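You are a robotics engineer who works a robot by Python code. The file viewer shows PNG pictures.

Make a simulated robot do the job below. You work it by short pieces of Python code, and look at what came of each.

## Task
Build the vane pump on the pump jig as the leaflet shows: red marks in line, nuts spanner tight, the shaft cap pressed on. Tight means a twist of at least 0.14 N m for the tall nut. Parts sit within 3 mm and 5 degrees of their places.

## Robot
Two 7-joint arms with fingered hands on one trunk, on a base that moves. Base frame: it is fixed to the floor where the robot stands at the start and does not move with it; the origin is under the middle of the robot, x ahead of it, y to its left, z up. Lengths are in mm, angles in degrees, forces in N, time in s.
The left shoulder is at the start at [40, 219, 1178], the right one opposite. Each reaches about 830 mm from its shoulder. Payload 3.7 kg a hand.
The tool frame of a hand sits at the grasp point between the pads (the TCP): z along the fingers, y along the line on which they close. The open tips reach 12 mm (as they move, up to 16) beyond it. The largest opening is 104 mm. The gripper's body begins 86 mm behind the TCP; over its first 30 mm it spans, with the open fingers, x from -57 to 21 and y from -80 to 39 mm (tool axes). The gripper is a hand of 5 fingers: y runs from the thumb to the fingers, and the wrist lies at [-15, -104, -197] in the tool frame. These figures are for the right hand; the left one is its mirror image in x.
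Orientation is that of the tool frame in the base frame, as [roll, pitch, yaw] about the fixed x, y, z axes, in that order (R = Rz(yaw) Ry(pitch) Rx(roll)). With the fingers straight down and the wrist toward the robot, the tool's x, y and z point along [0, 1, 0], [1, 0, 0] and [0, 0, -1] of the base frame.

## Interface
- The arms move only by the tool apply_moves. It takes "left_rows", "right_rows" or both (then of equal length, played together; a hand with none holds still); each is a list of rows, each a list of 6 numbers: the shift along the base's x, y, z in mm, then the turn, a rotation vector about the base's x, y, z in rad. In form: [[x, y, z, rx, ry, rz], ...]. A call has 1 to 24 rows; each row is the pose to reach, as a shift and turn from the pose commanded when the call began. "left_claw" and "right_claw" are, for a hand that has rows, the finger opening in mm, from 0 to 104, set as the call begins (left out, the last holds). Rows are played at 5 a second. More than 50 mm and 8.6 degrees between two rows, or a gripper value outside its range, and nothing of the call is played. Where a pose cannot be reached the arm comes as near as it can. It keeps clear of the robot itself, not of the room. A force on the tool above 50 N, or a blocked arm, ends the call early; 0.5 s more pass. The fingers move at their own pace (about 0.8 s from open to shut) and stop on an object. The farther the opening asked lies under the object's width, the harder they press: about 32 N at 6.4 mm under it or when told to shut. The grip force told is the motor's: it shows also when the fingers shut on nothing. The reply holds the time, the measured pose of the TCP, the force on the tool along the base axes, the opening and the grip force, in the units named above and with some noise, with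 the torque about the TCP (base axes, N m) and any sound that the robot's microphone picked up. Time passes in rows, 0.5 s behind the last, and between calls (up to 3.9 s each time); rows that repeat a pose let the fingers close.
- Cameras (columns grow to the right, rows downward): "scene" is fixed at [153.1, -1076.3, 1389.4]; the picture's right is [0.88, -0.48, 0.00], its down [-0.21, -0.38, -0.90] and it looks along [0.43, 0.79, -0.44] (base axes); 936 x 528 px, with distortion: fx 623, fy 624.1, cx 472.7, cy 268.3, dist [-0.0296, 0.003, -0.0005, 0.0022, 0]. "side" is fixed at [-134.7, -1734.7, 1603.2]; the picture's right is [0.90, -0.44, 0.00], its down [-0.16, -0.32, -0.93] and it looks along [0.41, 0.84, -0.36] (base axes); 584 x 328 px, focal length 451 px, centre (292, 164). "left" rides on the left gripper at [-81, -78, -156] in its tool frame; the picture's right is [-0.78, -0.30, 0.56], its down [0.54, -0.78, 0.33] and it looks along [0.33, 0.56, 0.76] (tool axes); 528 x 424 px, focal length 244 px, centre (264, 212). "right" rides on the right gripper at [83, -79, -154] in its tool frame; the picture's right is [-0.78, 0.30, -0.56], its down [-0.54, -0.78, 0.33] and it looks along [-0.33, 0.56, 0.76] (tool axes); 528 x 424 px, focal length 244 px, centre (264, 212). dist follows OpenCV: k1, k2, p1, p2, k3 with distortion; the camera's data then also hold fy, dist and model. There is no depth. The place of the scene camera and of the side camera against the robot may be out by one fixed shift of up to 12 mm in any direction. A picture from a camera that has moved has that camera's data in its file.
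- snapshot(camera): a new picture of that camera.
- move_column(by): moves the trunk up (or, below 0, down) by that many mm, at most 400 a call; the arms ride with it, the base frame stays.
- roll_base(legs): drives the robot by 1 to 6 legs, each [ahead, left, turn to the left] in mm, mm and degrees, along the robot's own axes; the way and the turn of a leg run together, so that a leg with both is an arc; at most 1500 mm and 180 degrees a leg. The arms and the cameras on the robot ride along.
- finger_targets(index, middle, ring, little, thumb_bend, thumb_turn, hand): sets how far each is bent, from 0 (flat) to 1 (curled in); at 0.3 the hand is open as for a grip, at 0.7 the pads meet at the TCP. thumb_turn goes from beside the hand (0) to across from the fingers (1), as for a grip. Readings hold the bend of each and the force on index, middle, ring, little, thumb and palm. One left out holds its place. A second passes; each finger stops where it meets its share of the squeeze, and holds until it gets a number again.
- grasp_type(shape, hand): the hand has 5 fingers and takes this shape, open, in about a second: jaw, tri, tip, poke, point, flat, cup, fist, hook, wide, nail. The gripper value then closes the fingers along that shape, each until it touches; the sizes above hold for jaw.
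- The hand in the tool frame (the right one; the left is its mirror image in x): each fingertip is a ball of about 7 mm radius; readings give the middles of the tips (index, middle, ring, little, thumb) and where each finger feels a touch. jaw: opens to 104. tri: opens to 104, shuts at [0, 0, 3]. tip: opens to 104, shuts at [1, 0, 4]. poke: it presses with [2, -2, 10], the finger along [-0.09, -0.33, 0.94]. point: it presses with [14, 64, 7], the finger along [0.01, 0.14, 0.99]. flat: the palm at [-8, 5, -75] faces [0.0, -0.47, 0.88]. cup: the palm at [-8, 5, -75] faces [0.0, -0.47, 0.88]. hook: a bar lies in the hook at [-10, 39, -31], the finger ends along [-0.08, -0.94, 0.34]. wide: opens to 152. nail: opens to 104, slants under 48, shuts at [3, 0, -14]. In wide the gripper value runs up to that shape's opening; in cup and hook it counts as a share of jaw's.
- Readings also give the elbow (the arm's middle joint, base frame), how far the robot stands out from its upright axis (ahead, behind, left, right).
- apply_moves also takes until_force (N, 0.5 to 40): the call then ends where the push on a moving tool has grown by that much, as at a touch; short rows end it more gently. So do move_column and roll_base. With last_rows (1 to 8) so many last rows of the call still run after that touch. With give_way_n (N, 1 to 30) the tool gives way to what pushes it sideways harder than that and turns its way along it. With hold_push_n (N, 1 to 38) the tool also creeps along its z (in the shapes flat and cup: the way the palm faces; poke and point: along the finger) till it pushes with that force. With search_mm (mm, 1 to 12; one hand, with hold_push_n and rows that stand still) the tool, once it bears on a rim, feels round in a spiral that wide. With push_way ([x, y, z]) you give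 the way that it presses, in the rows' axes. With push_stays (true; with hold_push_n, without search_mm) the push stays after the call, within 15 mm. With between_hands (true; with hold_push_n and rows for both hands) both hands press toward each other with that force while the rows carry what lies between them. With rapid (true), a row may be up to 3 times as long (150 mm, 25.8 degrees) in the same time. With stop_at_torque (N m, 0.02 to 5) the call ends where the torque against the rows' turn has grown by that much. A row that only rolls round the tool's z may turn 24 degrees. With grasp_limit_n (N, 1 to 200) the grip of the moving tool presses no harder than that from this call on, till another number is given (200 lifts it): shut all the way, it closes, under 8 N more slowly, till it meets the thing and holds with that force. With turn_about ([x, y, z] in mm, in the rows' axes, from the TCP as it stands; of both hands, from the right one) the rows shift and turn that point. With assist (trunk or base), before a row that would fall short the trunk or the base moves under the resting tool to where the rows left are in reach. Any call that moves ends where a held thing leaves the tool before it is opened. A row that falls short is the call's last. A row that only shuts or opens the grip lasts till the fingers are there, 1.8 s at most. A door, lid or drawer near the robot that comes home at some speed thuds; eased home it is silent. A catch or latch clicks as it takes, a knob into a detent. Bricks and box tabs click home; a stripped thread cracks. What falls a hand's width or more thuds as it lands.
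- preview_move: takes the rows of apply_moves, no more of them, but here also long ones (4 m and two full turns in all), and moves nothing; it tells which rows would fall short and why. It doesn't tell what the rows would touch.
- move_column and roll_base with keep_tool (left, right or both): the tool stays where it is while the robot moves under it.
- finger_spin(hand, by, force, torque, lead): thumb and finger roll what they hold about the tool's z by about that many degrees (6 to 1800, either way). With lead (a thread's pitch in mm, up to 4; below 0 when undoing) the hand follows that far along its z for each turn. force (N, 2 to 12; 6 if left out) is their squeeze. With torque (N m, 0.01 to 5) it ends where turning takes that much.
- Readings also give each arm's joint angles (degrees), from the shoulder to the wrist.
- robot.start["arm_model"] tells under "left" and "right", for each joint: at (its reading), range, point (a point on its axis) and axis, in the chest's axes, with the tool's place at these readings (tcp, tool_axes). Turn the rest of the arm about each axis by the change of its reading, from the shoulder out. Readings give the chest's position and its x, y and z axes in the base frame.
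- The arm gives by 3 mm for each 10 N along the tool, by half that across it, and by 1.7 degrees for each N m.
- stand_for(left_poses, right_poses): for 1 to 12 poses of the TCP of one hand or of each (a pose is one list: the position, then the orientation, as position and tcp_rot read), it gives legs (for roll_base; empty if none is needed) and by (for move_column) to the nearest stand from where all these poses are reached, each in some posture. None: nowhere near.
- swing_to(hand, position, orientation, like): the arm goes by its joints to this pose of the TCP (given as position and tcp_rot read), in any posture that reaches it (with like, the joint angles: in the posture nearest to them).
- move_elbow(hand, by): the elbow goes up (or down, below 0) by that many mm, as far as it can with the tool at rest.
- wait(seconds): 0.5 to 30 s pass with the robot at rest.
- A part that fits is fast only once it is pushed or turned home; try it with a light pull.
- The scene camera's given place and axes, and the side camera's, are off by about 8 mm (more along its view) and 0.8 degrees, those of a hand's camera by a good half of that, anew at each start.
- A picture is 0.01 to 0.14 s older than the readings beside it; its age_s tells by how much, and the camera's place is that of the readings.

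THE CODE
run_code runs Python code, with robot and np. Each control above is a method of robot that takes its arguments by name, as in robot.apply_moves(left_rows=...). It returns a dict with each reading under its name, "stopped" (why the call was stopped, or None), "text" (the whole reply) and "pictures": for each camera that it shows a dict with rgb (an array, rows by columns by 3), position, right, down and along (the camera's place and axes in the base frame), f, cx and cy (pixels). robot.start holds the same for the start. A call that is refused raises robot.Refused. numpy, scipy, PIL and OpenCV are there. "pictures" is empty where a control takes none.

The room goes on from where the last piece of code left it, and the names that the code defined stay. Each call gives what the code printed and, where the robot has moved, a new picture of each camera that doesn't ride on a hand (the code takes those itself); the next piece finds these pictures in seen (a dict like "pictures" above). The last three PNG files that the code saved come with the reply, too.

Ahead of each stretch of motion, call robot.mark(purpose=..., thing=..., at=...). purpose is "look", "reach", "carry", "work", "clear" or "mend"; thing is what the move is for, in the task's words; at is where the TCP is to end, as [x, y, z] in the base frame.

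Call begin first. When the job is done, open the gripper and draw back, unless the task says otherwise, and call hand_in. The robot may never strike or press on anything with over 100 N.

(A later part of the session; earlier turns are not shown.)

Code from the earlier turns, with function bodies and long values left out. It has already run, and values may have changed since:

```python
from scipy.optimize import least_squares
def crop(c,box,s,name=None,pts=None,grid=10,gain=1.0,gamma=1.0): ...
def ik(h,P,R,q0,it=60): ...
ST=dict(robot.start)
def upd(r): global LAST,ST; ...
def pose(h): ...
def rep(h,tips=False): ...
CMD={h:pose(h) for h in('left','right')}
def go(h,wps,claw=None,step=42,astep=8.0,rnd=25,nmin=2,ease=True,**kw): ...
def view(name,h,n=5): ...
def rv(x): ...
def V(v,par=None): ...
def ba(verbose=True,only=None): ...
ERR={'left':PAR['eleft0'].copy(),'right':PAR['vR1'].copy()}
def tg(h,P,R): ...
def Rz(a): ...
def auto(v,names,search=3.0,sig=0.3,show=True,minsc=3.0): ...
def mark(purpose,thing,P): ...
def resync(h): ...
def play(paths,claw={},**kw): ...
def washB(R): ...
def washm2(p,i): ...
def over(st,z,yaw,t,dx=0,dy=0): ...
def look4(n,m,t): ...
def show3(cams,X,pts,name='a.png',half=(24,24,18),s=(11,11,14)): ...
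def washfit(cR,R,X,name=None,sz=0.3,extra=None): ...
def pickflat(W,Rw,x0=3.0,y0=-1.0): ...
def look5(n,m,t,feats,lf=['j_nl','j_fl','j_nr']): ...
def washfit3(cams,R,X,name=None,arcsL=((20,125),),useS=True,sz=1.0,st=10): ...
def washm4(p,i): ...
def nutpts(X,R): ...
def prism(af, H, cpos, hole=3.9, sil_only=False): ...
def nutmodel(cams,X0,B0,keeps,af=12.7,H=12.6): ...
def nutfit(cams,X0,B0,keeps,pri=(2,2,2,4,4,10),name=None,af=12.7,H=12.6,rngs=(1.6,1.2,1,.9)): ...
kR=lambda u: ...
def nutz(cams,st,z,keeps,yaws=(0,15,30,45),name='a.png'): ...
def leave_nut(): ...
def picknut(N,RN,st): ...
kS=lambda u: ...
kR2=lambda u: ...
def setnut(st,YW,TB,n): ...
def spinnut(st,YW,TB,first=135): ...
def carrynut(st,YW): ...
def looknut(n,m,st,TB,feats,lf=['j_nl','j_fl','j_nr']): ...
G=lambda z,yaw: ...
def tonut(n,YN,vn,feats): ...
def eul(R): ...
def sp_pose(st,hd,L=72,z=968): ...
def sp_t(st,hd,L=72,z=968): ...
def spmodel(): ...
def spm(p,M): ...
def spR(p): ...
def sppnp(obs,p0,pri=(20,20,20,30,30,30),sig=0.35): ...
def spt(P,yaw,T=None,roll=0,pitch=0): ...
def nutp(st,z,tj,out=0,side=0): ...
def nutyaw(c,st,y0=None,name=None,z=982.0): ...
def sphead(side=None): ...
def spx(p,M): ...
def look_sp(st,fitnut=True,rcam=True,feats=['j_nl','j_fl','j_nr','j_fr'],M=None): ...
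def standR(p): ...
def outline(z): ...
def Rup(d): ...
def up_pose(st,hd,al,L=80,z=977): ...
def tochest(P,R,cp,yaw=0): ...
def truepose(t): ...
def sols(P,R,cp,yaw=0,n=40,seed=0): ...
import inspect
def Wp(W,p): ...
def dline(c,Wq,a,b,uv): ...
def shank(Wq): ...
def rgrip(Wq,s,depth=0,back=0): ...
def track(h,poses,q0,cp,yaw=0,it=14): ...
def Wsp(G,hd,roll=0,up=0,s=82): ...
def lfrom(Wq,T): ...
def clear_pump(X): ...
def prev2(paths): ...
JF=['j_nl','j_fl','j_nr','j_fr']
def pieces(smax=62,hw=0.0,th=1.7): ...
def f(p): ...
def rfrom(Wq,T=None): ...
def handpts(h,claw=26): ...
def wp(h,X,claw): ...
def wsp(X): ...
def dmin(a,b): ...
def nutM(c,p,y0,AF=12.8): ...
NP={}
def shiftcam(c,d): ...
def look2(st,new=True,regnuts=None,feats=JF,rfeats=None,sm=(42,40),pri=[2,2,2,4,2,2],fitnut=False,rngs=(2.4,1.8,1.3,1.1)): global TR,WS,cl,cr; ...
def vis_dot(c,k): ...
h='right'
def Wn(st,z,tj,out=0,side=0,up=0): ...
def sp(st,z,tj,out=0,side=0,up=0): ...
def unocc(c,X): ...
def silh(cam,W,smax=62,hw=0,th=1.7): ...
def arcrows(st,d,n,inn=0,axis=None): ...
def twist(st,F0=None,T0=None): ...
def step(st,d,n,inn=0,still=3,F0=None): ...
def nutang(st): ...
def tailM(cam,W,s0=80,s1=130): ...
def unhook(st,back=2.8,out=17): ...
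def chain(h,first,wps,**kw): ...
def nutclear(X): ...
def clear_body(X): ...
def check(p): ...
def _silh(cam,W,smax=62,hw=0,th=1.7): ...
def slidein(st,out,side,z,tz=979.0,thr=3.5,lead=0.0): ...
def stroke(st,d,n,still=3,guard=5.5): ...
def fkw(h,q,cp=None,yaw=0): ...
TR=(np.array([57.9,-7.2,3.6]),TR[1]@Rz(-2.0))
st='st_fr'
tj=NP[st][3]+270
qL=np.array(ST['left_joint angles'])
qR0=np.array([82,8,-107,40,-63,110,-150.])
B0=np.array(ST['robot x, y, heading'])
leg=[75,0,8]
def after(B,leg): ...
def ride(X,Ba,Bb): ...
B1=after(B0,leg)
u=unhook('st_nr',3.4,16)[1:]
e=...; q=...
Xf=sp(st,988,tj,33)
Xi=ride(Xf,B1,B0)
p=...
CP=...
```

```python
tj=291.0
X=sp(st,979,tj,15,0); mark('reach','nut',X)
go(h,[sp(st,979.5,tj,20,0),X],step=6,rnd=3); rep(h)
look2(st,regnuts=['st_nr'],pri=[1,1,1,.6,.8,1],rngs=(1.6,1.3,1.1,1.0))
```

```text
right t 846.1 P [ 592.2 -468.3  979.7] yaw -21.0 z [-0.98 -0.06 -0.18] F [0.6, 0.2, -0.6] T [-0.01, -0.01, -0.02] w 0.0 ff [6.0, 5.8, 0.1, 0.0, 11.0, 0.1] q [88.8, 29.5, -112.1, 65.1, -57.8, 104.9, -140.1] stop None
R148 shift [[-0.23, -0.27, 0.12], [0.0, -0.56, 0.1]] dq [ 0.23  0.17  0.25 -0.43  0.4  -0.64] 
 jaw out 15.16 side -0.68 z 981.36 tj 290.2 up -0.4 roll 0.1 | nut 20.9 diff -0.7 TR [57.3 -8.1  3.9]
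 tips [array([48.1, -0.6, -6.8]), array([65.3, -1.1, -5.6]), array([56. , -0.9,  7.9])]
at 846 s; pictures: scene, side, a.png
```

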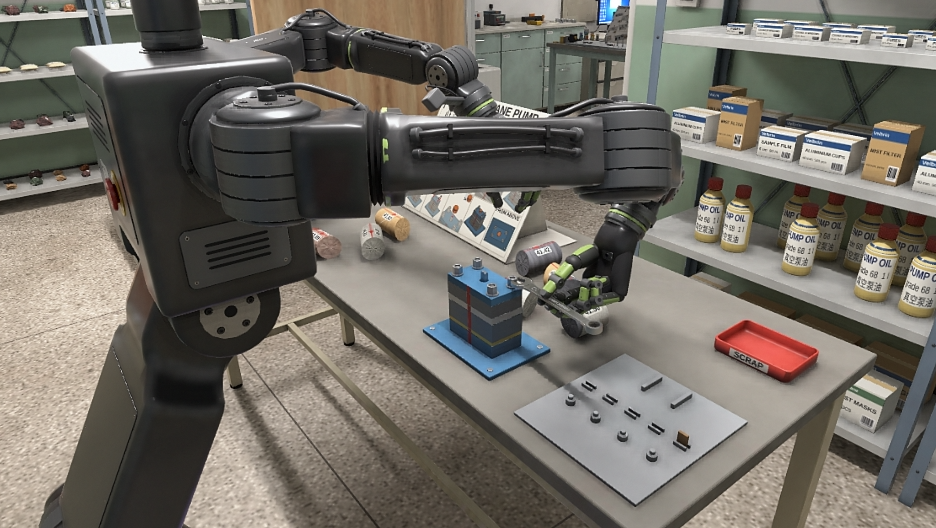

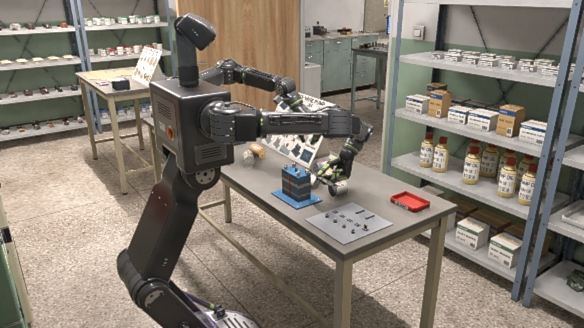

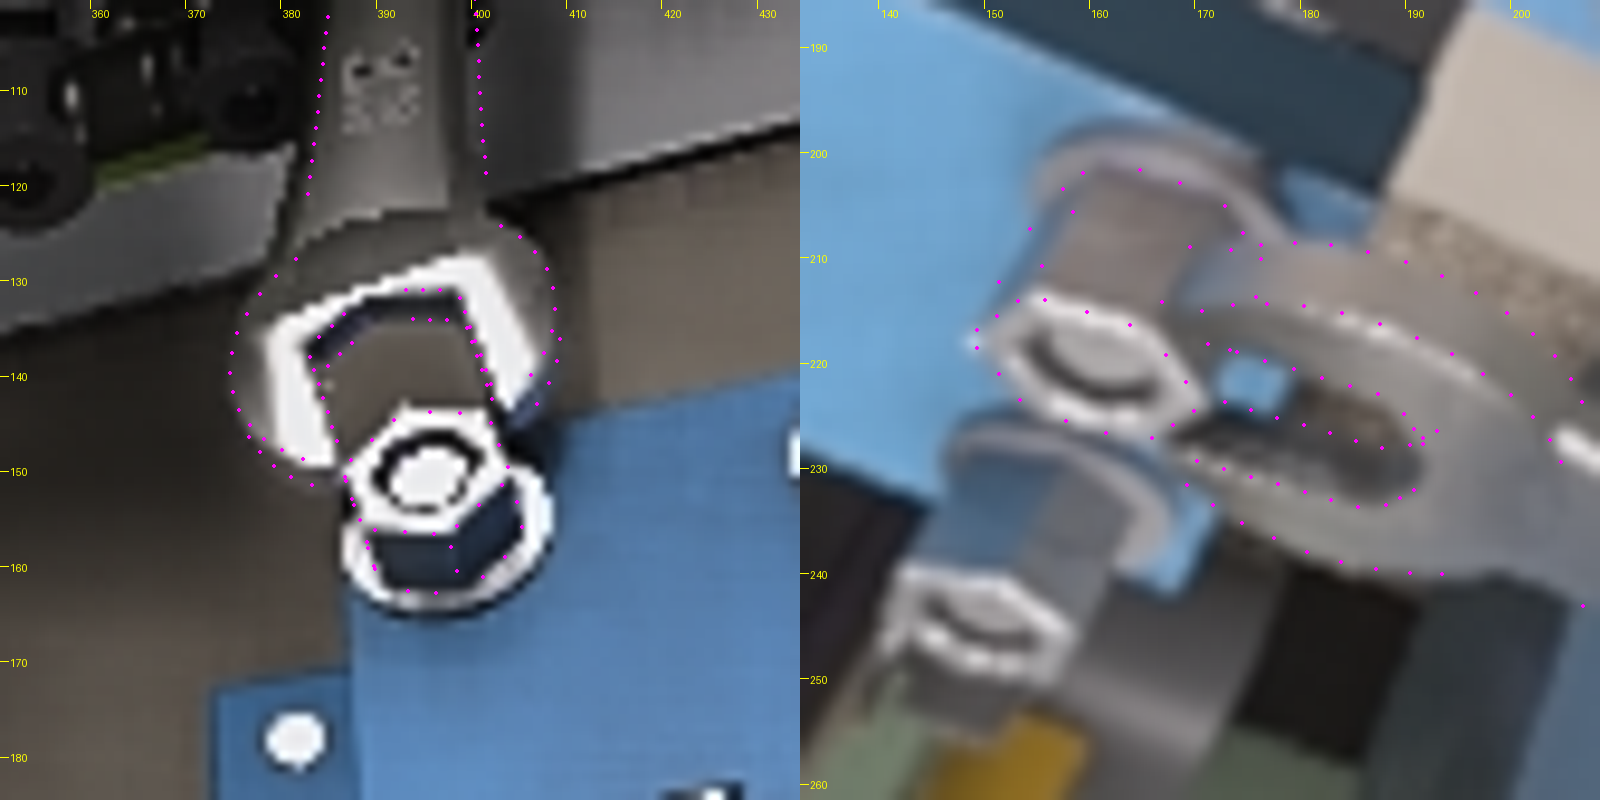

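```python
ok=slidein(st,15.16,-0.52,981.36,979.0)
look2(st,regnuts=['st_nr'],pri=[1,1,1,.6,.8,1],rngs=(1.6,1.3,1.1,1.0))
prev2({h:arcrows(st,40,10)}); check(arcrows(st,40,4))
```

```text
right t 848.3 P [ 589.4 -455.7  976.1] yaw -20.6 z [-0.98 -0.06 -0.18] F [0.6, -1.3, -1.2] T [0.0, 0.01, 0.03] w 0.0 ff [6.2, 5.7, 0.1, 0.0, 10.9, 0.1] q [88.4, 28.4, -111.6, 65.6, -57.5, 104.2, -138.4] stop None
R149 shift [[-0.2, -0.3, 0.15], [-0.01, -0.13, 0.06]] dq [-0.13 -0.29 -0.96 -0.36 -0.72 -0.09] 
 jaw out 1.54 side 0.14 z 978.44 tj 290.2 up 0.2 roll -0.4 | nut 20.9 diff -0.8 TR [57.1 -7.2  4.2]
 tips [array([47.7, -0.3, -6.4]), array([65. , -0.8, -5.5]), array([55.8, -0.7,  8.2])]
every row is in reach
right fingertips at the last pose, as now bent (base frame): [[552.0, -438.0, 971.0], [542.0, -453.0, 971.0], [586.0, -505.0, 995.0], [583.0, -517.0, 999.0], [547.0, -445.0, 985.0]]
[ 584. -453.  974.] nuts [73.2 68.4 17.7  0.  30.4] hand-body 31 hand-nuts 36 L-R 55
[ 574. -452.  974.] nuts [72.4 66.8 17.1  0.  29.4] hand-body 28 hand-nuts 36 L-R 76
[ 564. -449.  974.] nuts [71.9 65.5 16.5  0.  28.8] hand-body 24 hand-nuts 29 L-R 96
[ 554. -444.  974.] nuts [71.6 64.5 14.2  0.  28.5] hand-body 18 hand-nuts 23 L-R 116
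at 848 s; pictures: scene, side, a.png
```

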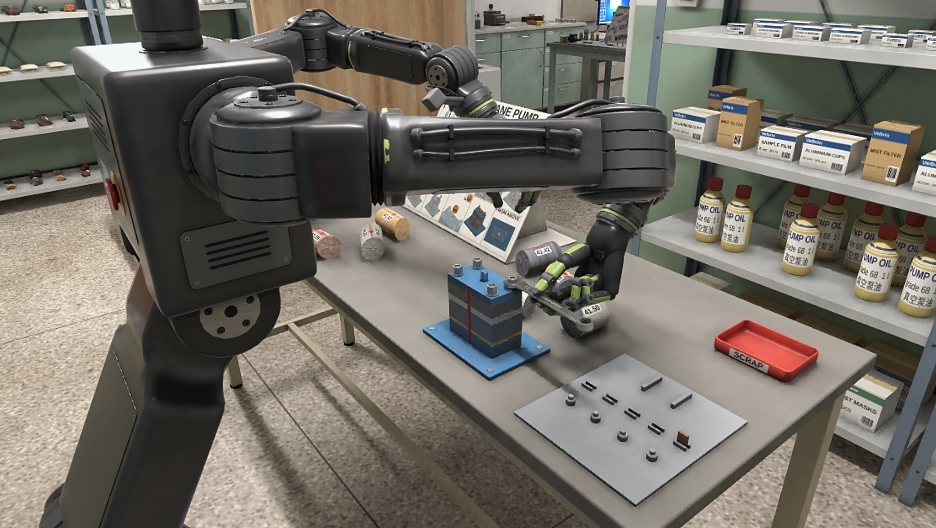

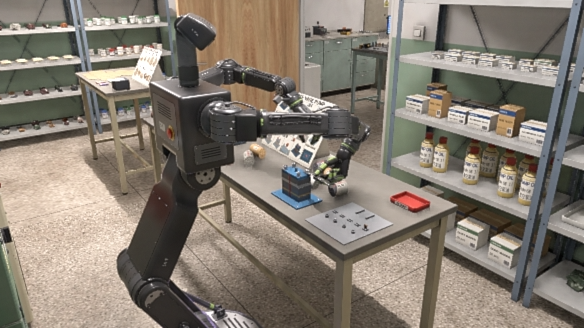

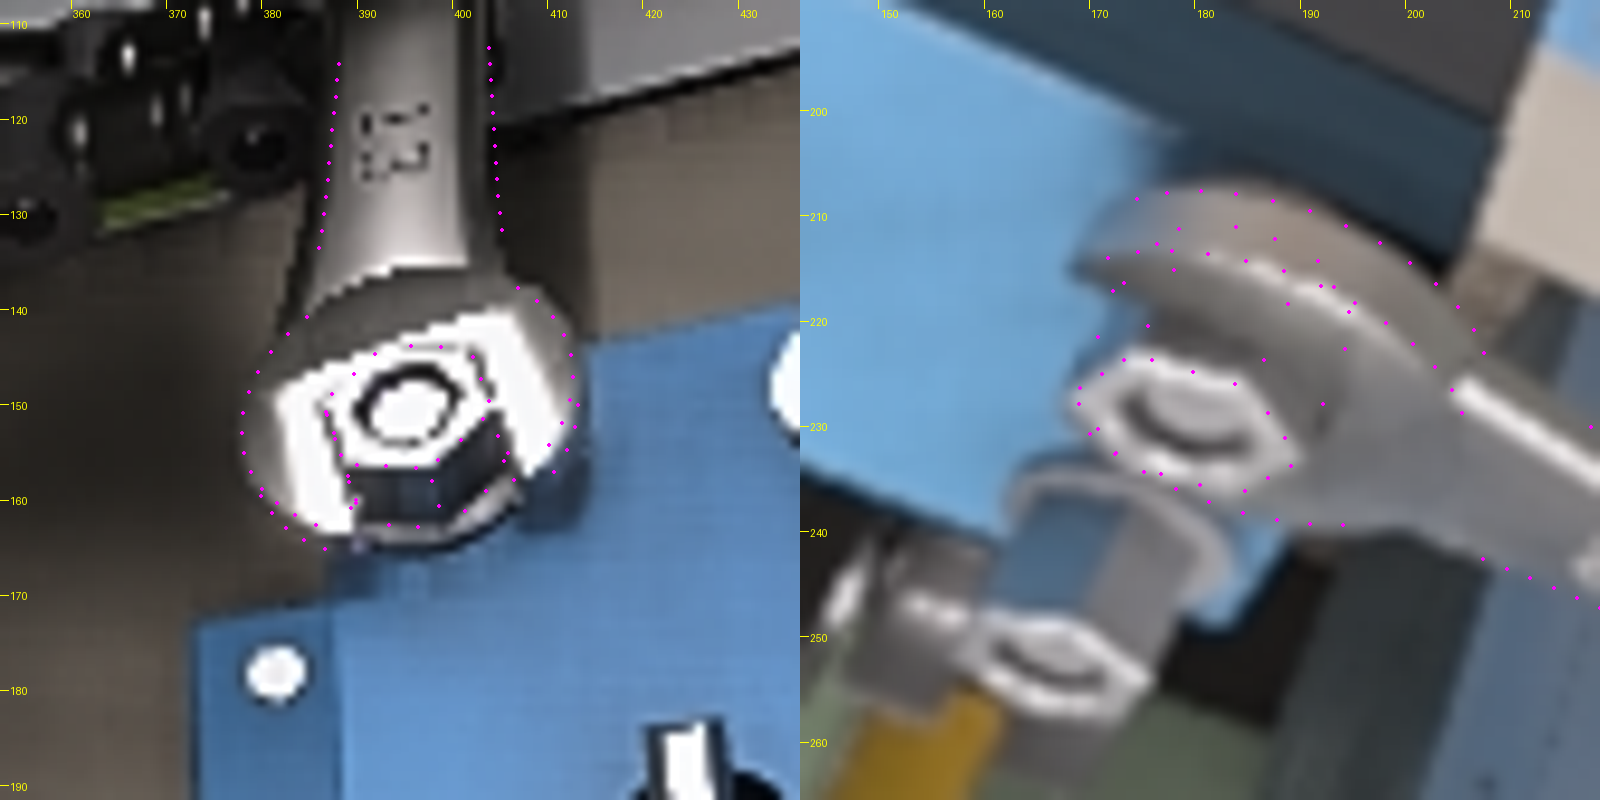

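```python
mark('work','nut',arcrows(st,28,1)[-1])
a=stroke(st,28,7,still=4); rep(h,True); print(ST['right_touch'],ST['right_elbow'])
look2(st,regnuts=['st_nr'],pri=[1,1,1,.6,.8,1],rngs=(1.8,1.3,1.1,1.0))
```

```text
t 850.7 meanF [ 3.44 -0.95 -0.76] F [4.3, -1.1, -0.6] T [0.04 0.02 0.  ] rxF 0.211 total 0.211 ff [6.0, 6.3, 0.0, 0.0, 11.6, 0.0] None None
right t 850.7 P [ 561.4 -453.2  976.3] yaw -49.8 z [-0.9   0.41 -0.18] F [4.3, -1.1, -0.6] T [0.04, 0.02, 0.0] w 0.5 ff [6.0, 6.3, 0.0, 0.0, 11.6, 0.0] q [90.6, 45.1, -112.8, 83.1, -48.5, 89.0, -115.6] stop None
  tips [[8.8, 5.6, 4.5], [-8.5, 6.0, 4.3], [-24.8, -3.9, -66.7], [-36.2, -6.2, -71.4], [-0.4, -8.1, 1.9]] bend [0.7, 0.7, 1.0, 1.0, 0.68, 1.0]
[[8.1, 1.0, 3.8], [-9.2, 1.9, 2.9], None, None, [-0.1, -2.6, 3.1]] [508.6, -711.9, 1224.5]
R150 shift [[-0.18, -0.28, 0.14], [-0.36, -0.75, 0.24]] dq [-0.14 -0.1   1.02 -0.33  1.02  0.86] 
 jaw out 2.37 side 0.75 z 978.81 tj 262.9 up -0.7 roll -0.7 | nut 20.9 diff -28.0 TR [56.8 -8.2  4.1]
 tips [array([47.7, -0.9, -6.6]), array([64.9, -1.6, -5.3]), array([55.5, -1.5,  8.2])]
at 851 s; pictures: scene, side, a.png
```

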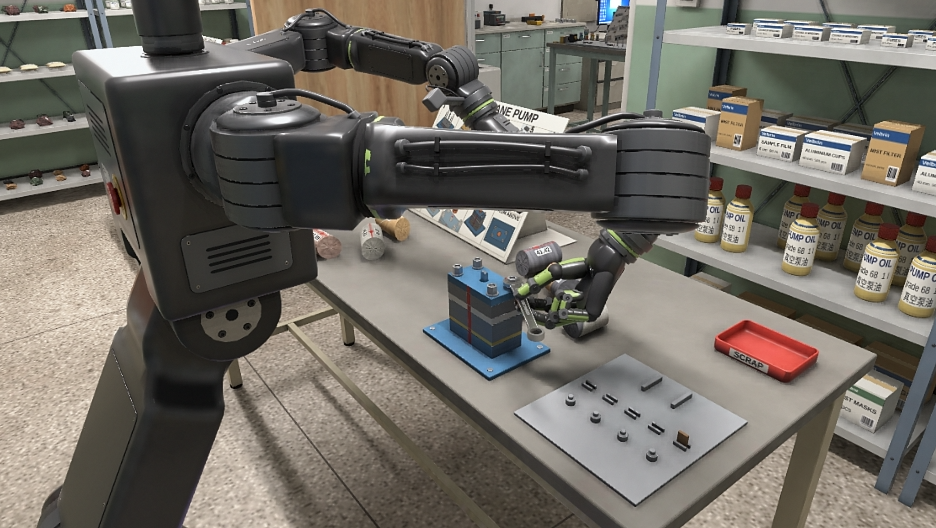

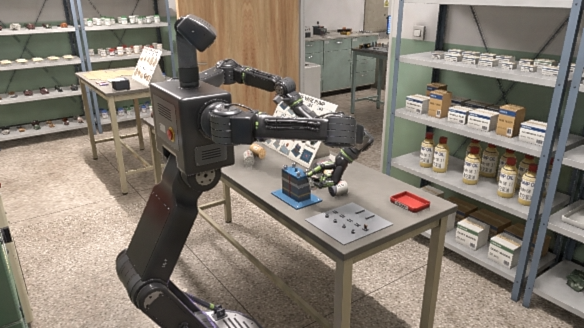

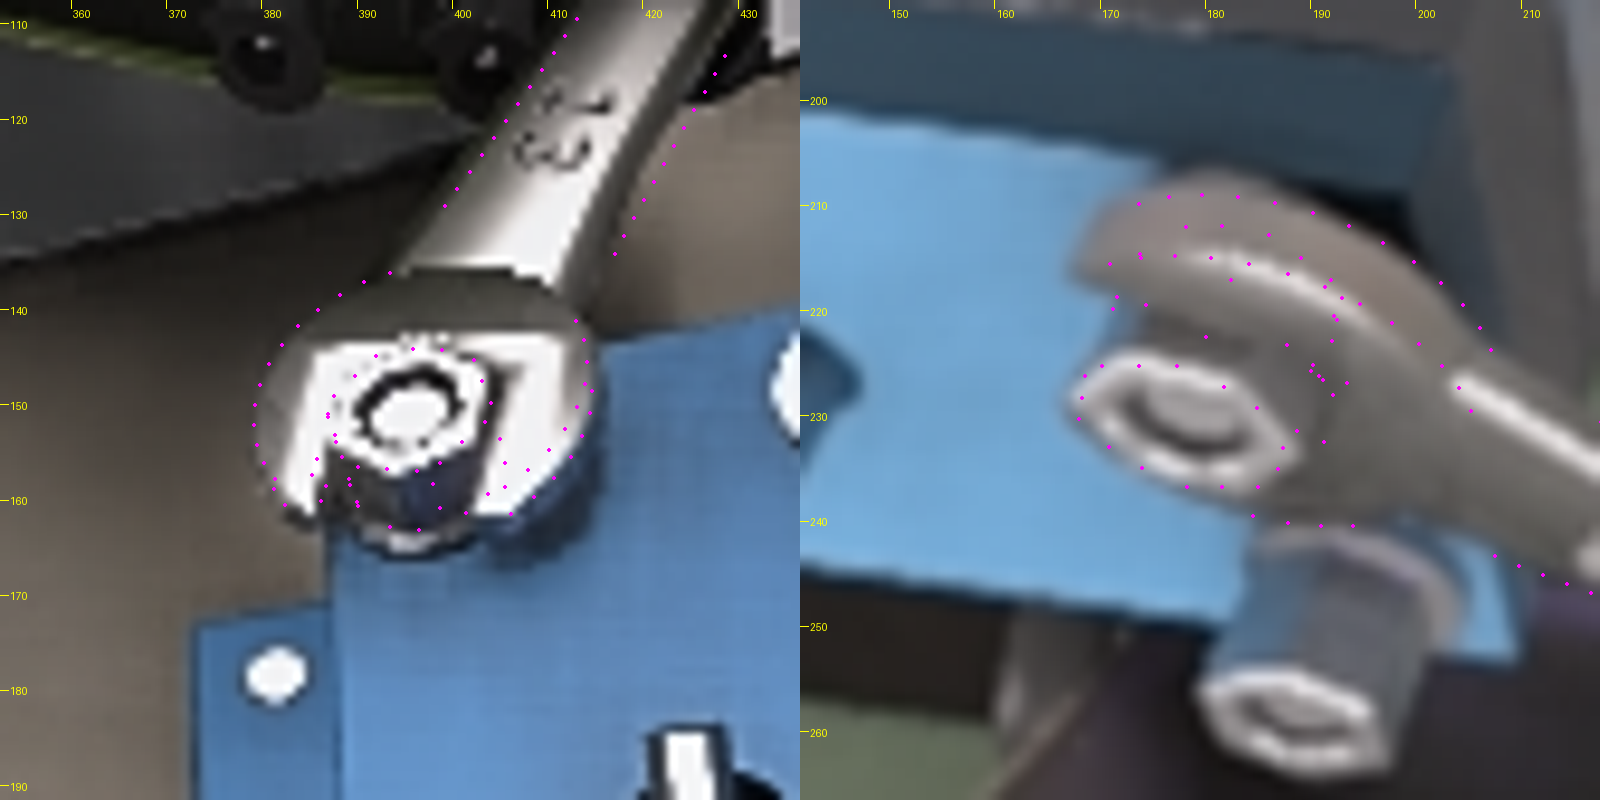

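```python
TR=(np.array([57.1,-7.4,4.0]),TR[1]@rv([0,-0.7,0])@Rz(-0.5))
top=arcrows(st,4,2); top+=[top[-1]]
sv=CMD[h]; CMD[h]=top[-1]; u=unhook('st_fr',3.2,16); CMD[h]=sv
a_=(u[-1][1]@TR[1])[:,0]
u+=[(u[-1][0]+a_*8+[0,0,6],u[-1][1]),(u[-1][0]+a_*14+[0,0,16],u[-1][1]),(u[-1][0]+a_*16+[0,0,20],u[-1][1])]
pA=top+u; check(pA[-5:]); prev2({h:pA})
B0=np.array(ST['robot x, y, heading']); leg=[-85,0,0]; B1=after(B0,leg); cp1=CP+np.array([*(B1-B0)[:2],0])
check([ride(pA[-1],B0,after(B0,[leg[0]*t,0,0])) for t in(.33,.66,1)])
q=np.array(ST['right_joint angles'])
for X_ in pA: q,e,m=ik('right',*tochest(X_[0],X_[1],CP,8),q,it=8)
q0=q; st='st_fl'; tj=NP[st][3]+150.2
Xe=sp(st,995,tj,20)
for guess in ([75,35,-105,130,20,-50,-110],[85,35,-115,130,30,-50,-120]):
    q1,e,m=ik('right',*tochest(Xe[0],Xe[1],cp1,8),guess,it=8); print(np.round(q0),np.round(q1),e)
    pp=[fkw('right',q0+(q1-q0)*t,cp1,8)[:2] for t in np.linspace(0,1,11)]
    check(pp)
check([sp(st,979,tj,o) for o in(17,16,15,10,1.3)]+[sp(st,979,tj-14,1.3)])
for o,d in((16,0),(1,0),(1,14)): print(ik('right',*tochest(*sp(st,979,tj-d,o),cp1,8),q1,it=8))
print(ik('left',*tochest(*CMD['left'],cp1,8),np.array(ST['left_joint angles']),it=20))
```

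```text
[ 563. -461.  974.] nuts [81.9 77.7 16.6  0.2 39.3] hand-body 36 hand-nuts 41 L-R 104
[ 562. -465.  974.] nuts [85.5 82.1 17.3  4.  43.3] hand-body 40 hand-nuts 45 L-R 108
[ 561. -473.  980.] nuts [92.1 90.  19.6 11.6 50.5] hand-body 48 hand-nuts 52 L-R 115
[ 560. -479.  991.] nuts [97.5 96.1 23.4 18.8 56.4] hand-body 56 hand-nuts 58 L-R 120
[ 560. -481.  995.] nuts [99.5 98.5 25.8 22.3 58.9] hand-body 59 hand-nuts 60 L-R 122
every row is in reach
right fingertips at the last pose, as now bent (base frame): [[556.0, -475.0, 991.0], [548.0, -491.0, 991.0], [602.0, -533.0, 1015.0], [601.0, -546.0, 1019.0], [552.0, -482.0, 1005.0]]
[ 532. -485.  995.] nuts [ 96.8 105.6  18.4  31.9  63. ] hand-body 60 hand-nuts 64 L-R 120
[ 504. -489.  995.] nuts [101.4 114.5  26.1  53.2  71.8] hand-body 71 hand-nuts 77 L-R 123
[ 475. -493.  995.] nuts [110.2 129.1  45.1  79.2  87.8] hand-body 82 hand-nuts 90 L-R 131
[  93.   51. -113.   86.  -50.   90. -115.] [  82.   40. -106.  133.   32.  -54. -112.] 2.8773122407873837e-13
[ 475. -493.  995.] nuts [110.2 129.1  45.1  79.2  87.8] hand-body 82 hand-nuts 90 L-R 131
[ 476. -421. 1003.] nuts [54.8 77.6 42.2 69.5 50.9] hand-body 22 hand-nuts 27 L-R 104
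[ 479. -358. 1022.] nuts [ 55.7  70.   78.8 100.9  69.7] hand-body 21 hand-nuts 14 L-R 88
[ 487. -306. 1046.] nuts [ 73.9  91.5 114.6 136.2 101.5] hand-body 23 hand-nuts 9 L-R 81
[ 498. -266. 1068.] nuts [ 96.5 113.8 151.1 166.4 130.2] hand-body 33 hand-nuts 26 L-R 79
[ 513. -240. 1083.] nuts [118.1 129.1 180.  185.9 152.6] hand-body 40 hand-nuts 28 L-R 70
[ 526. -226. 1085.] nuts [129.5 130.7 193.2 186.1 160.1] hand-body 42 hand-nuts 29 L-R 65
[ 535. -223. 1074.] nuts [124.2 114.4 180.6 171.  145.6] hand-body 40 hand-nuts 28 L-R 65
[ 536. -231. 1052.] nuts [ 98.   83.6 153.4 143.  116.3] hand-body 39 hand-nuts 30 L-R 73
[ 525. -248. 1022.] nuts [ 56.2  43.2 115.3 106.9  75.9] hand-body 21 hand-nuts 19 L-R 93
[ 503. -276.  991.] nuts [ 9.5 11.8 72.3 72.5 32.1] hand-body 18 hand-nuts 24 L-R 126
[  93.   51. -113.   86.  -50.   90. -115.] [  84.   39. -109.  133.   31.  -53. -110.] 2.6811266183349375e-13
[ 475. -493.  995.] nuts [110.2 129.1  45.1  79.2  87.8] hand-body 82 hand-nuts 90 L-R 131
[ 476. -422. 1003.] nuts [55.  77.8 41.8 69.2 50.8] hand-body 22 hand-nuts 27 L-R 104
[ 479. -359. 1022.] nuts [ 55.   69.4  78.2 100.   68.8] hand-body 21 hand-nuts 15 L-R 87
[ 486. -307. 1045.] nuts [ 73.2  90.1 114.  135.5 100.8] hand-body 23 hand-nuts 9 L-R 80
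[ 497. -267. 1067.] nuts [ 95.7 112.9 150.4 165.7 129.5] hand-body 33 hand-nuts 26 L-R 78
[ 511. -241. 1081.] nuts [117.2 128.1 179.2 184.8 151.7] hand-body 40 hand-nuts 28 L-R 72
[ 524. -226. 1083.] nuts [128.5 129.1 192.5 185.4 158.8] hand-body 42 hand-nuts 29 L-R 66
[ 533. -223. 1073.] nuts [123.3 113.1 180.1 170.9 144.7] hand-body 41 hand-nuts 29 L-R 68
[ 533. -230. 1051.] nuts [ 96.8  82.8 153.3 143.4 116. ] hand-body 40 hand-nuts 31 L-R 76
[ 524. -248. 1022.] nuts [ 55.6  42.9 115.5 107.5  76. ] hand-body 21 hand-nuts 20 L-R 95
[ 503. -276.  991.] nuts [ 9.5 11.8 72.3 72.5 32.1] hand-body 18 hand-nuts 24 L-R 126
[ 506. -277.  975.] nuts [ 1.   3.3 70.8 69.9 29.1] hand-body 13 hand-nuts 21 L-R 129
[ 507. -277.  975.] nuts [ 1.7  2.5 70.6 69.3 28.7] hand-body 12 hand-nuts 20 L-R 128
[ 508. -278.  975.] nuts [ 2.5  1.7 70.4 68.7 28.3] hand-body 11 hand-nuts 19 L-R 127
[ 512. -279.  975.] nuts [ 6.2  0.  69.4 65.8 26.6] hand-body 6 hand-nuts 14 L-R 123
[ 521. -282.  975.] nuts [10.3  0.  68.3 61.2 24.8] hand-body -3 hand-nuts 6 L-R 116
[ 529. -271.  975.] nuts [13.8  0.  69.  61.8 25.6] hand-body 6 hand-nuts 13 L-R 106
(array([  81.7 ,   39.08, -109.65,  130.66,   28.74,  -51.13, -109.9 ]), np.float64(2.7303610167221703e-13), np.float64(13.34383246696865))
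(array([  82.86,   40.2 , -110.02,  128.64,   30.74,  -48.19, -112.08]), np.float64(4.2720922804078254e-13), np.float64(15.361951672481297))
(array([  77.74,   31.98, -105.19,  127.75,   25.37,  -65.27,  -97.25]), np.float64(1.7468906771883124e-13), np.float64(16.24620081001926))
(array([ 90.52,  20.89, -90.46,  77.13,  93.31, -53.07,  -4.82]), np.float64(1.7184040729135118e-13), np.float64(43.8879244548949))
at 851 s; pictures: scene, side
```

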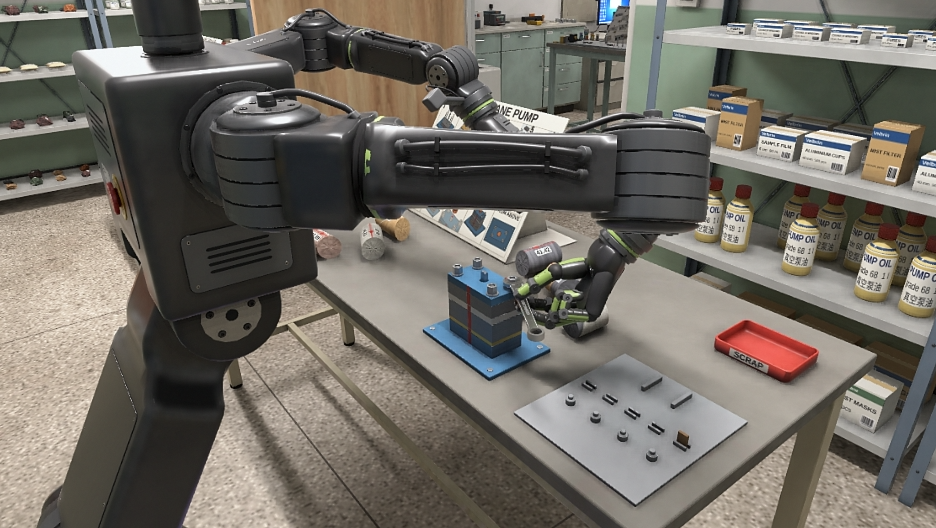

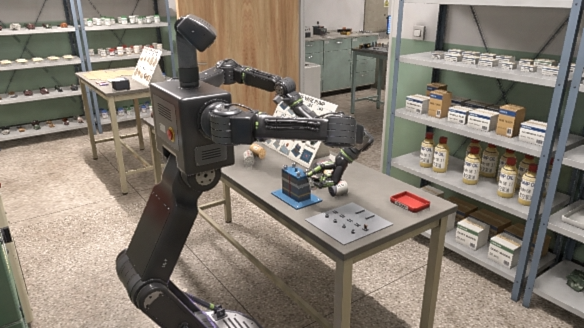

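```python
tj=101.8
qL=np.array(ST['left_joint angles'])
for bx,by,hd in [(174,-324,8),(100,-324,0),(60,-324,0),(100,-240,0),(70,-240,0),(70,-180,0),(70,-240,8),(60,-160,8),(80,-240,-8),(60,-160,-8),(40,-240,-8)]:
    cp=np.array([bx,by,1236.])+Rz(hd)@[5,0,0]; s='%d %d %d: '%(bx,by,hd)
    q=np.array([72,5,-100,115,20,-95,-75.])
    for d,o in((-25,25),(0,25),(0,0),(12,0)):
        X=sp(st,979,tj-d,o); q,e,m=ik('right',*tochest(X[0],X[1],cp,hd),q,it=12); s+='%s e%.0f '%(np.round(q[[1,3,5]]).astype(int),e)
    q,e,m=ik('left',*tochest(*CMD['left'],cp,hd),qL,it=30); print(s,'L q4 %.0f e%.0f m%.0f'%(q[3],e,m))
```

```text
174 -324 8: [   9  129 -103] e0 [  -2  111 -114] e0 [   2  115 -112] e0 [  -2  106 -114] e0  L q4 100 e0 m44
100 -324 0: [  9 116 -86] e0 [ -5  97 -99] e0 [ -1 101 -98] e0 [  -6   90 -103] e0  L q4 89 e0 m55
60 -324 0: [ 10 110 -79] e0 [ -4  90 -93] e0 [  0  94 -92] e0 [ -6  83 -97] e0  L q4 77 e0 m51
100 -240 0: [ 25 128 -82] e0 [ 10 112 -99] e0 [ 15 115 -97] e0 [   9  106 -103] e0  L q4 83 e0 m43
70 -240 0: [ 26 123 -77] e0 [ 11 107 -94] e0 [ 15 110 -92] e0 [  9 101 -98] e0  L q4 73 e0 m40
70 -180 0: [ 38 129 -71] e0 [ 22 115 -92] e0 [ 26 117 -89] e0 [ 20 109 -97] e0  L q4 66 e0 m30
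70 -240 8: [ 34 129 -80] e0 [ 19 113 -98] e0 [ 24 116 -96] e0 [  18  107 -102] e0  L q4 62 e0 m27
60 -160 8: [ 51 135 -70] e0 [ 34 122 -92] e0 [ 39 124 -89] e0 [ 33 117 -97] e0  L q4 43 e0 m11
80 -240 -8: [ 18 119 -74] e0 [  2 103 -92] e0 [  7 105 -90] e0 [  1  96 -96] e0  L q4 86 e0 m53
60 -160 -8: [ 33 123 -63] e0 [ 17 110 -85] e0 [ 21 111 -83] e0 [ 14 103 -91] e0  L q4 71 e0 m38
40 -240 -8: [ 17 112 -68] e0 [  2  95 -86] e0 [  6  97 -84] e0 [ -1  88 -90] e0  L q4 74 e0 m49
at 851 s; pictures: none, as the robot has not moved
```

```python
def legto(B,G):
    s=least_squares(lambda l:(after(B,[l[0],l[1],G[2]-B[2]])-G)[:2],[0,0]); return [round(float(s.x[0])),round(float(s.x[1])),round(float(G[2]-B[2]),1)]
G=np.array([75,-200,0.]); leg=legto(B0,G); B1=after(B0,leg); print(leg,B1)
cp1=np.array([*B1[:2],1236])+Rz(B1[2])@[5.5,1,0]
u=u[:6]+[(u[5][0]+a_*7+[0,0,8],u[5][1]),(u[5][0]+a_*12+[0,0,28],u[5][1]),(u[5][0]+a_*14+[0,0,46],u[5][1]),(u[5][0]+a_*14+[0,0,52],u[5][1])]
pA=top+u; prev2({h:pA})
check([ride(pA[-1],B0,after(B0,np.array(leg)*t)) for t in(.25,.5,.75,1)])
q=np.array(ST['right_joint angles'])
for X_ in pA: q,e,m=ik('right',*tochest(X_[0],X_[1],CP,8),q,it=8)
q0=q; Xe=sp(st,992,tj,32)
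for guess in ([75,22,-105,115,20,-92,-85],[85,22,-115,115,30,-90,-90]):
    q1,e,m=ik('right',*tochest(Xe[0],Xe[1],cp1,0),guess,it=8); print(np.round(q0),np.round(q1),e)
    pp=[fkw('right',q0+(q1-q0)*t,cp1,0)[:2] for t in np.linspace(0,1,11)]
    check(pp)
```

```text
[-90, 131, -8.0] [  74.56 -200.      0.  ]
every row is in reach
right fingertips at the last pose, as now bent (base frame): [[556.0, -473.0, 1023.0], [548.0, -489.0, 1023.0], [603.0, -531.0, 1047.0], [602.0, -544.0, 1051.0], [552.0, -480.0, 1037.0]]
[ 528. -463. 1027.] nuts [85.9 94.8 43.  46.5 59.8] hand-body 60 hand-nuts 56 L-R 109
[ 497. -445. 1027.] nuts [73.8 88.2 43.8 60.2 56.1] hand-body 51 hand-nuts 48 L-R 97
[ 466. -427. 1027.] nuts [67.7 91.8 57.4 84.1 66.8] hand-body 47 hand-nuts 46 L-R 93
[ 436. -407. 1027.] nuts [ 73.2 104.8  83.1 112.6  87.3] hand-body 60 hand-nuts 58 L-R 95
[  97.   51. -112.   88.  -48.   93. -113.] [ 72.  17. -95. 114.  27. -96. -75.] 3.0431101856443697e-13
[ 434. -407. 1027.] nuts [ 74.8 106.6  84.7 114.3  89.1] hand-body 61 hand-nuts 60 L-R 96
[ 467. -318. 1028.] nuts [ 63.1  79.2 111.8 132.7  95.1] hand-body 33 hand-nuts 23 L-R 60
[ 501. -240. 1046.] nuts [ 90.9 109.6 154.8 172.7 132.2] hand-body 37 hand-nuts 24 L-R 30
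[ 537. -180. 1071.] nuts [139.6 149.8 214.7 222.4 182.3] hand-body 46 hand-nuts 35 L-R 11
[ 574. -141. 1092.] nuts [193.4 192.4 268.9 265.  231.2] hand-body 70 hand-nuts 61 L-R 4
[ 609. -123. 1102.] nuts [230.5 214.5 291.8 274.9 253.6] hand-body 91 hand-nuts 82 L-R 10
[ 634. -123. 1095.] nuts [229.  204.7 282.2 262.4 243.9] hand-body 100 hand-nuts 91 L-R 29
[ 645. -136. 1072.] nuts [200.5 173.1 252.  230.3 213.1] hand-body 99 hand-nuts 85 L-R 34
[ 637. -159. 1040.] nuts [153.6 124.3 206.  184.2 165.7] hand-body 86 hand-nuts 72 L-R 42
[ 609. -189. 1009.] nuts [ 93.7  64.6 151.2 133.4 108.9] hand-body 92 hand-nuts 87 L-R 54
[ 566. -223.  988.] nuts [ 28.1  18.3 101.2  98.7  59.2] hand-body 62 hand-nuts 66 L-R 72
[  97.   51. -112.   88.  -48.   93. -113.] [  79.   16. -101.  114.   31.  -92.  -69.] 2.263311850719365e-13
[ 434. -407. 1027.] nuts [ 74.8 106.6  84.7 114.3  89.1] hand-body 61 hand-nuts 60 L-R 96
[ 466. -319. 1030.] nuts [ 63.7  79.7 112.5 132.6  95.2] hand-body 35 hand-nuts 25 L-R 60
[ 500. -242. 1048.] nuts [ 92.7 110.5 155.7 173.2 133.1] hand-body 40 hand-nuts 27 L-R 30
[ 536. -182. 1072.] nuts [140.5 150.4 214.7 222.3 182.8] hand-body 48 hand-nuts 36 L-R 11
[ 572. -142. 1092.] nuts [193.3 191.8 268.1 262.7 230.5] hand-body 71 hand-nuts 62 L-R 3
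[ 606. -123. 1099.] nuts [228.9 211.3 289.5 272.7 250.9] hand-body 92 hand-nuts 85 L-R 8
[ 631. -121. 1090.] nuts [225.8 201.5 280.4 260.7 241.5] hand-body 103 hand-nuts 93 L-R 24
[ 641. -133. 1067.] nuts [197.8 170.6 251.1 229.7 211.5] hand-body 98 hand-nuts 84 L-R 34
[ 633. -156. 1036.] nuts [151.8 122.8 206.1 184.8 165.2] hand-body 86 hand-nuts 72 L-R 45
[ 607. -187. 1006.] nuts [ 93.   64.2 151.9 134.6 109.3] hand-body 94 hand-nuts 86 L-R 57
[ 566. -223.  988.] nuts [ 28.1  18.3 101.2  98.7  59.2] hand-body 62 hand-nuts 66 L-R 72
at 851 s; pictures: scene, side
```

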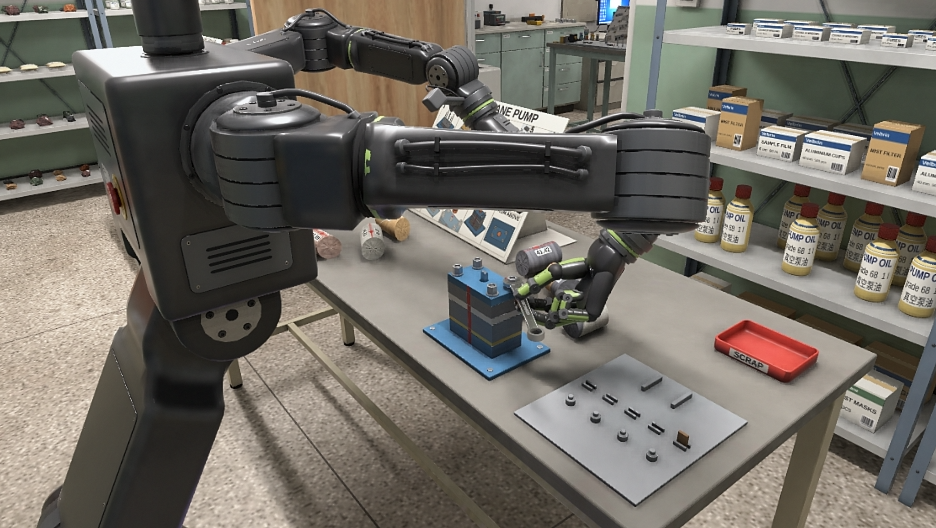

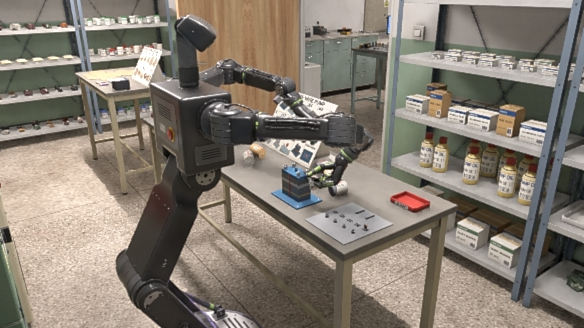

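```python
def shaped(q0,q1,cp,yaw,via,n=24):
    Pa,Ra,_=fkw('right',q0,cp,yaw); Pb,Rb,_=fkw('right',q1,cp,yaw); out=[]; qs=[]; x=np.zeros(5)
    up0=Ra.T@[0,0,1.]
    for t in np.linspace(0,1,n+1):
        ql=q0+(q1-q0)*t; Pd=(1-t)**2*Pa+2*t*(1-t)*(2*np.array(via)-(Pa+Pb)/2)+t*t*Pb
        def f(x):
            q=ql.copy(); q[[0,1,2,3,6]]+=x; P,R,_=fkw('right',q,cp,yaw)
            return np.concatenate([(P-Pd)/5,(R@up0)[:2]*57/10*4*t*(1-t),x/25])
        x=least_squares(f,x).x; q=ql.copy(); q[[0,1,2,3,6]]+=x; qs.append(q); out.append(fkw('right',q,cp,yaw)[:2])
    return out,np.array(qs)
pp,qs=shaped(q0,q1,cp1,0,[455,-265,1045],12)
check(pp); print(np.round(qs)); print([round(float(np.degrees(np.arccos((R@TR[1])[2,2])))) for P,R in pp])
```

```text
[ 434. -407. 1027.] nuts [ 74.8 106.6  84.7 114.3  89.1] hand-body 61 hand-nuts 60 L-R 96
[ 431. -376. 1035.] nuts [ 76.4 103.2  98.4 122.3  94.2] hand-body 68 hand-nuts 63 L-R 126
[ 431. -348. 1041.] nuts [ 74.5  97.3 103.5 123.5  93.5] hand-body 75 hand-nuts 75 L-R 152
[ 434. -323. 1045.] nuts [ 72.1  92.3 108.2 125.3  93.4] hand-body 80 hand-nuts 81 L-R 154
[ 439. -301. 1047.] nuts [ 70.4  88.4 114.2 128.6  94.8] hand-body 80 hand-nuts 78 L-R 143
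[ 446. -281. 1046.] nuts [ 68.9  84.5 119.1 130.9  95.7] hand-body 79 hand-nuts 76 L-R 134
[ 455. -264. 1044.] nuts [ 65.4  78.8 120.4 130.   93.9] hand-body 75 hand-nuts 74 L-R 128
[ 468. -251. 1040.] nuts [ 59.9  71.1 119.5 126.8  89.8] hand-body 71 hand-nuts 72 L-R 126
[ 482. -240. 1034.] nuts [ 53.1  61.6 117.  121.8  84.2] hand-body 67 hand-nuts 70 L-R 124
[ 499. -231. 1026.] nuts [ 45.   50.1 112.9 115.1  76.9] hand-body 64 hand-nuts 68 L-R 115
[ 519. -226. 1015.] nuts [ 36.1  37.2 107.4 107.6  68.5] hand-body 63 hand-nuts 67 L-R 101
[ 541. -223. 1003.] nuts [ 28.4  25.6 102.4 101.4  61.6] hand-body 66 hand-nuts 68 L-R 87
[ 566. -223.  988.] nuts [ 28.1  18.3 101.2  98.7  59.2] hand-body 62 hand-nuts 66 L-R 72
[[  97.   51. -112.   88.  -48.   93. -113.]
 [  99.   59. -115.   97.  -42.   77. -109.]
 [ 102.   65. -121.  106.  -35.   62. -100.]
 [ 106.   67. -130.  114.  -29.   47.  -95.]
 [ 114.   65. -141.  122.  -22.   31.  -93.]
 [ 121.   59. -149.  128.  -15.   16.  -89.]
 [ 118.   56. -147.  133.   -9.    0.  -88.]
 [ 109.   55. -139.  137.   -2.  -15.  -89.]
 [ 100.   51. -129.  138.    5.  -31.  -89.]
 [  93.   46. -120.  138.   11.  -46.  -86.]
 [  87.   38. -112.  135.   18.  -62.  -81.]
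 [  82.   28. -106.  128.   25.  -77.  -73.]
 [  79.   16. -101.  114.   31.  -92.  -69.]]
[1, 9, 12, 15, 15, 13, 13, 14, 14, 12, 9, 7, 2]
at 851 s; pictures: none, as the robot has not moved
```

```python
_s=inspect.getsource(shaped).replace("x/25])","x/25,[max(0,-q[2]-122)/2,max(0,q[3]-137)/1]])").replace("57/10","57/16"); exec(_s)
pp,qs=shaped(q0,q1,cp1,0,[465,-255,1055],12)
check(pp); print(np.round(qs)); print([round(float(np.degrees(np.arccos((R@TR[1])[2,2])))) for P,R in pp])
mark('work','nut',top[-1]); play({h:top+[top[-1]]}); twist('st_fr')
mark('clear','nut',u[-1]); play({h:u+[u[-1]]*2}); rep(h,True); print(ST['right_mean force'])
view('L151','left',8); auto('L151',JF,3,minsc=7,show=False); ba(False); c=V('L151')
for k,y0 in(('st_nl',54.5),('st_fl',11.8),('st_nr',36.5),('st_fr',50.5)):
    print(k,nutyaw(c,k,y0))
crop(c,(360,120,500,270),6,'a.png',gamma=1.6)
```

```text
[ 434. -407. 1027.] nuts [ 74.8 106.6  84.7 114.3  89.1] hand-body 61 hand-nuts 60 L-R 96
[ 434. -373. 1038.] nuts [ 79.  104.2 102.  124.7  96.6] hand-body 66 hand-nuts 61 L-R 124
[ 437. -343. 1047.] nuts [ 81.9 101.7 111.9 129.6 100.3] hand-body 71 hand-nuts 68 L-R 147
[ 441. -316. 1053.] nuts [ 80.9  97.6 117.7 131.9 101. ] hand-body 74 hand-nuts 72 L-R 143
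[ 447. -292. 1056.] nuts [ 78.6  92.9 122.3 133.7 101.3] hand-body 74 hand-nuts 69 L-R 133
[ 455. -272. 1057.] nuts [ 75.5  87.8 125.8 134.8 100.8] hand-body 72 hand-nuts 69 L-R 124
[ 465. -255. 1055.] nuts [ 71.9  81.9 127.9 134.6  99.5] hand-body 71 hand-nuts 71 L-R 119
[ 477. -241. 1050.] nuts [ 67.5  74.7 128.1 132.6  96.7] hand-body 71 hand-nuts 72 L-R 115
[ 491. -231. 1043.] nuts [ 61.3  65.5 125.7 128.   91.5] hand-body 70 hand-nuts 72 L-R 115
[ 507. -224. 1033.] nuts [ 52.5  53.5 120.3 120.5  83.4] hand-body 69 hand-nuts 72 L-R 105
[ 525. -220. 1021.] nuts [ 42.   39.9 113.  111.9  73.6] hand-body 68 hand-nuts 73 L-R 95
[ 544. -220. 1006.] nuts [ 32.4  27.4 105.8 104.1  64.8] hand-body 69 hand-nuts 72 L-R 83
[ 566. -223.  988.] nuts [ 28.1  18.3 101.2  98.7  59.2] hand-body 62 hand-nuts 66 L-R 72
[[  97.   51. -112.   88.  -48.   93. -113.]
 [  98.   59. -114.   97.  -42.   77. -110.]
 [  99.   64. -117.  106.  -35.   62. -104.]
 [  98.   68. -120.  113.  -29.   47.  -98.]
 [  96.   69. -122.  120.  -22.   31.  -96.]
 [  93.   68. -122.  126.  -15.   16.  -96.]
 [  92.   65. -122.  131.   -9.    0.  -95.]
 [  92.   60. -122.  135.   -2.  -15.  -93.]
 [  92.   53. -120.  137.    5.  -31.  -90.]
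 [  89.   46. -115.  137.   11.  -46.  -85.]
 [  85.   37. -110.  134.   18.  -62.  -79.]
 [  82.   28. -105.  127.   25.  -77.  -72.]
 [  79.   16. -101.  114.   31.  -92.  -69.]]
[1, 10, 16, 20, 23, 25, 25, 22, 18, 15, 12, 8, 2]
t 851.6 meanF [ 3.77 -1.75  0.61] F [3.1, -1.1, -0.1] T [ 0.05 -0.01  0.03] rxF 0.248 total 0.278 ff [5.8, 5.7, 0.0, 0.0, 11.9, 0.0] None None
right t 854.4 P [ 555.3 -482.5 1026.6] yaw -49.8 z [-0.89  0.42 -0.18] F [0.2, -0.4, -0.8] T [0.02, 0.02, 0.01] w 0.0 ff [5.5, 6.0, 0.0, 0.0, 10.6, 0.0] q [98.7, 51.2, -113.9, 88.0, -46.0, 94.2, -113.8] stop None
  tips [[9.3, 3.7, 4.2], [-8.5, 6.0, 4.3], [-24.8, -3.9, -66.7], [-36.2, -6.2, -71.4], [-1.6, -9.1, 2.0]] bend [0.7, 0.7, 1.0, 1.0, 0.68, 1.0]
[0.3, -0.19, -0.59]
edgefit [ 528.93 -322.35  981.86   59.16] 
   sd [0.05 0.1  0.29 0.92] rms px 0.27
st_nl [ 528.93 -322.35  981.86   59.16]
edgefit [ 566.41 -316.28  981.93   11.71] 
   sd [0.07 0.1  0.29 1.15] rms px 0.24
st_fl [ 566.41 -316.28  981.93   11.71]
edgefit [ 541.9  -403.39  981.8    38.47] 
   sd [0.06 0.19 0.29 1.21] rms px 0.26
st_nr [ 541.9  -403.39  981.8    38.47]
edgefit [ 579.53 -397.33  981.89   54.66] 
   sd [0.09 0.19 0.29 1.41] rms px 0.20
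st_fr [ 579.53 -397.33  981.89   54.66]
at 854 s; pictures: scene, side, a.png
```

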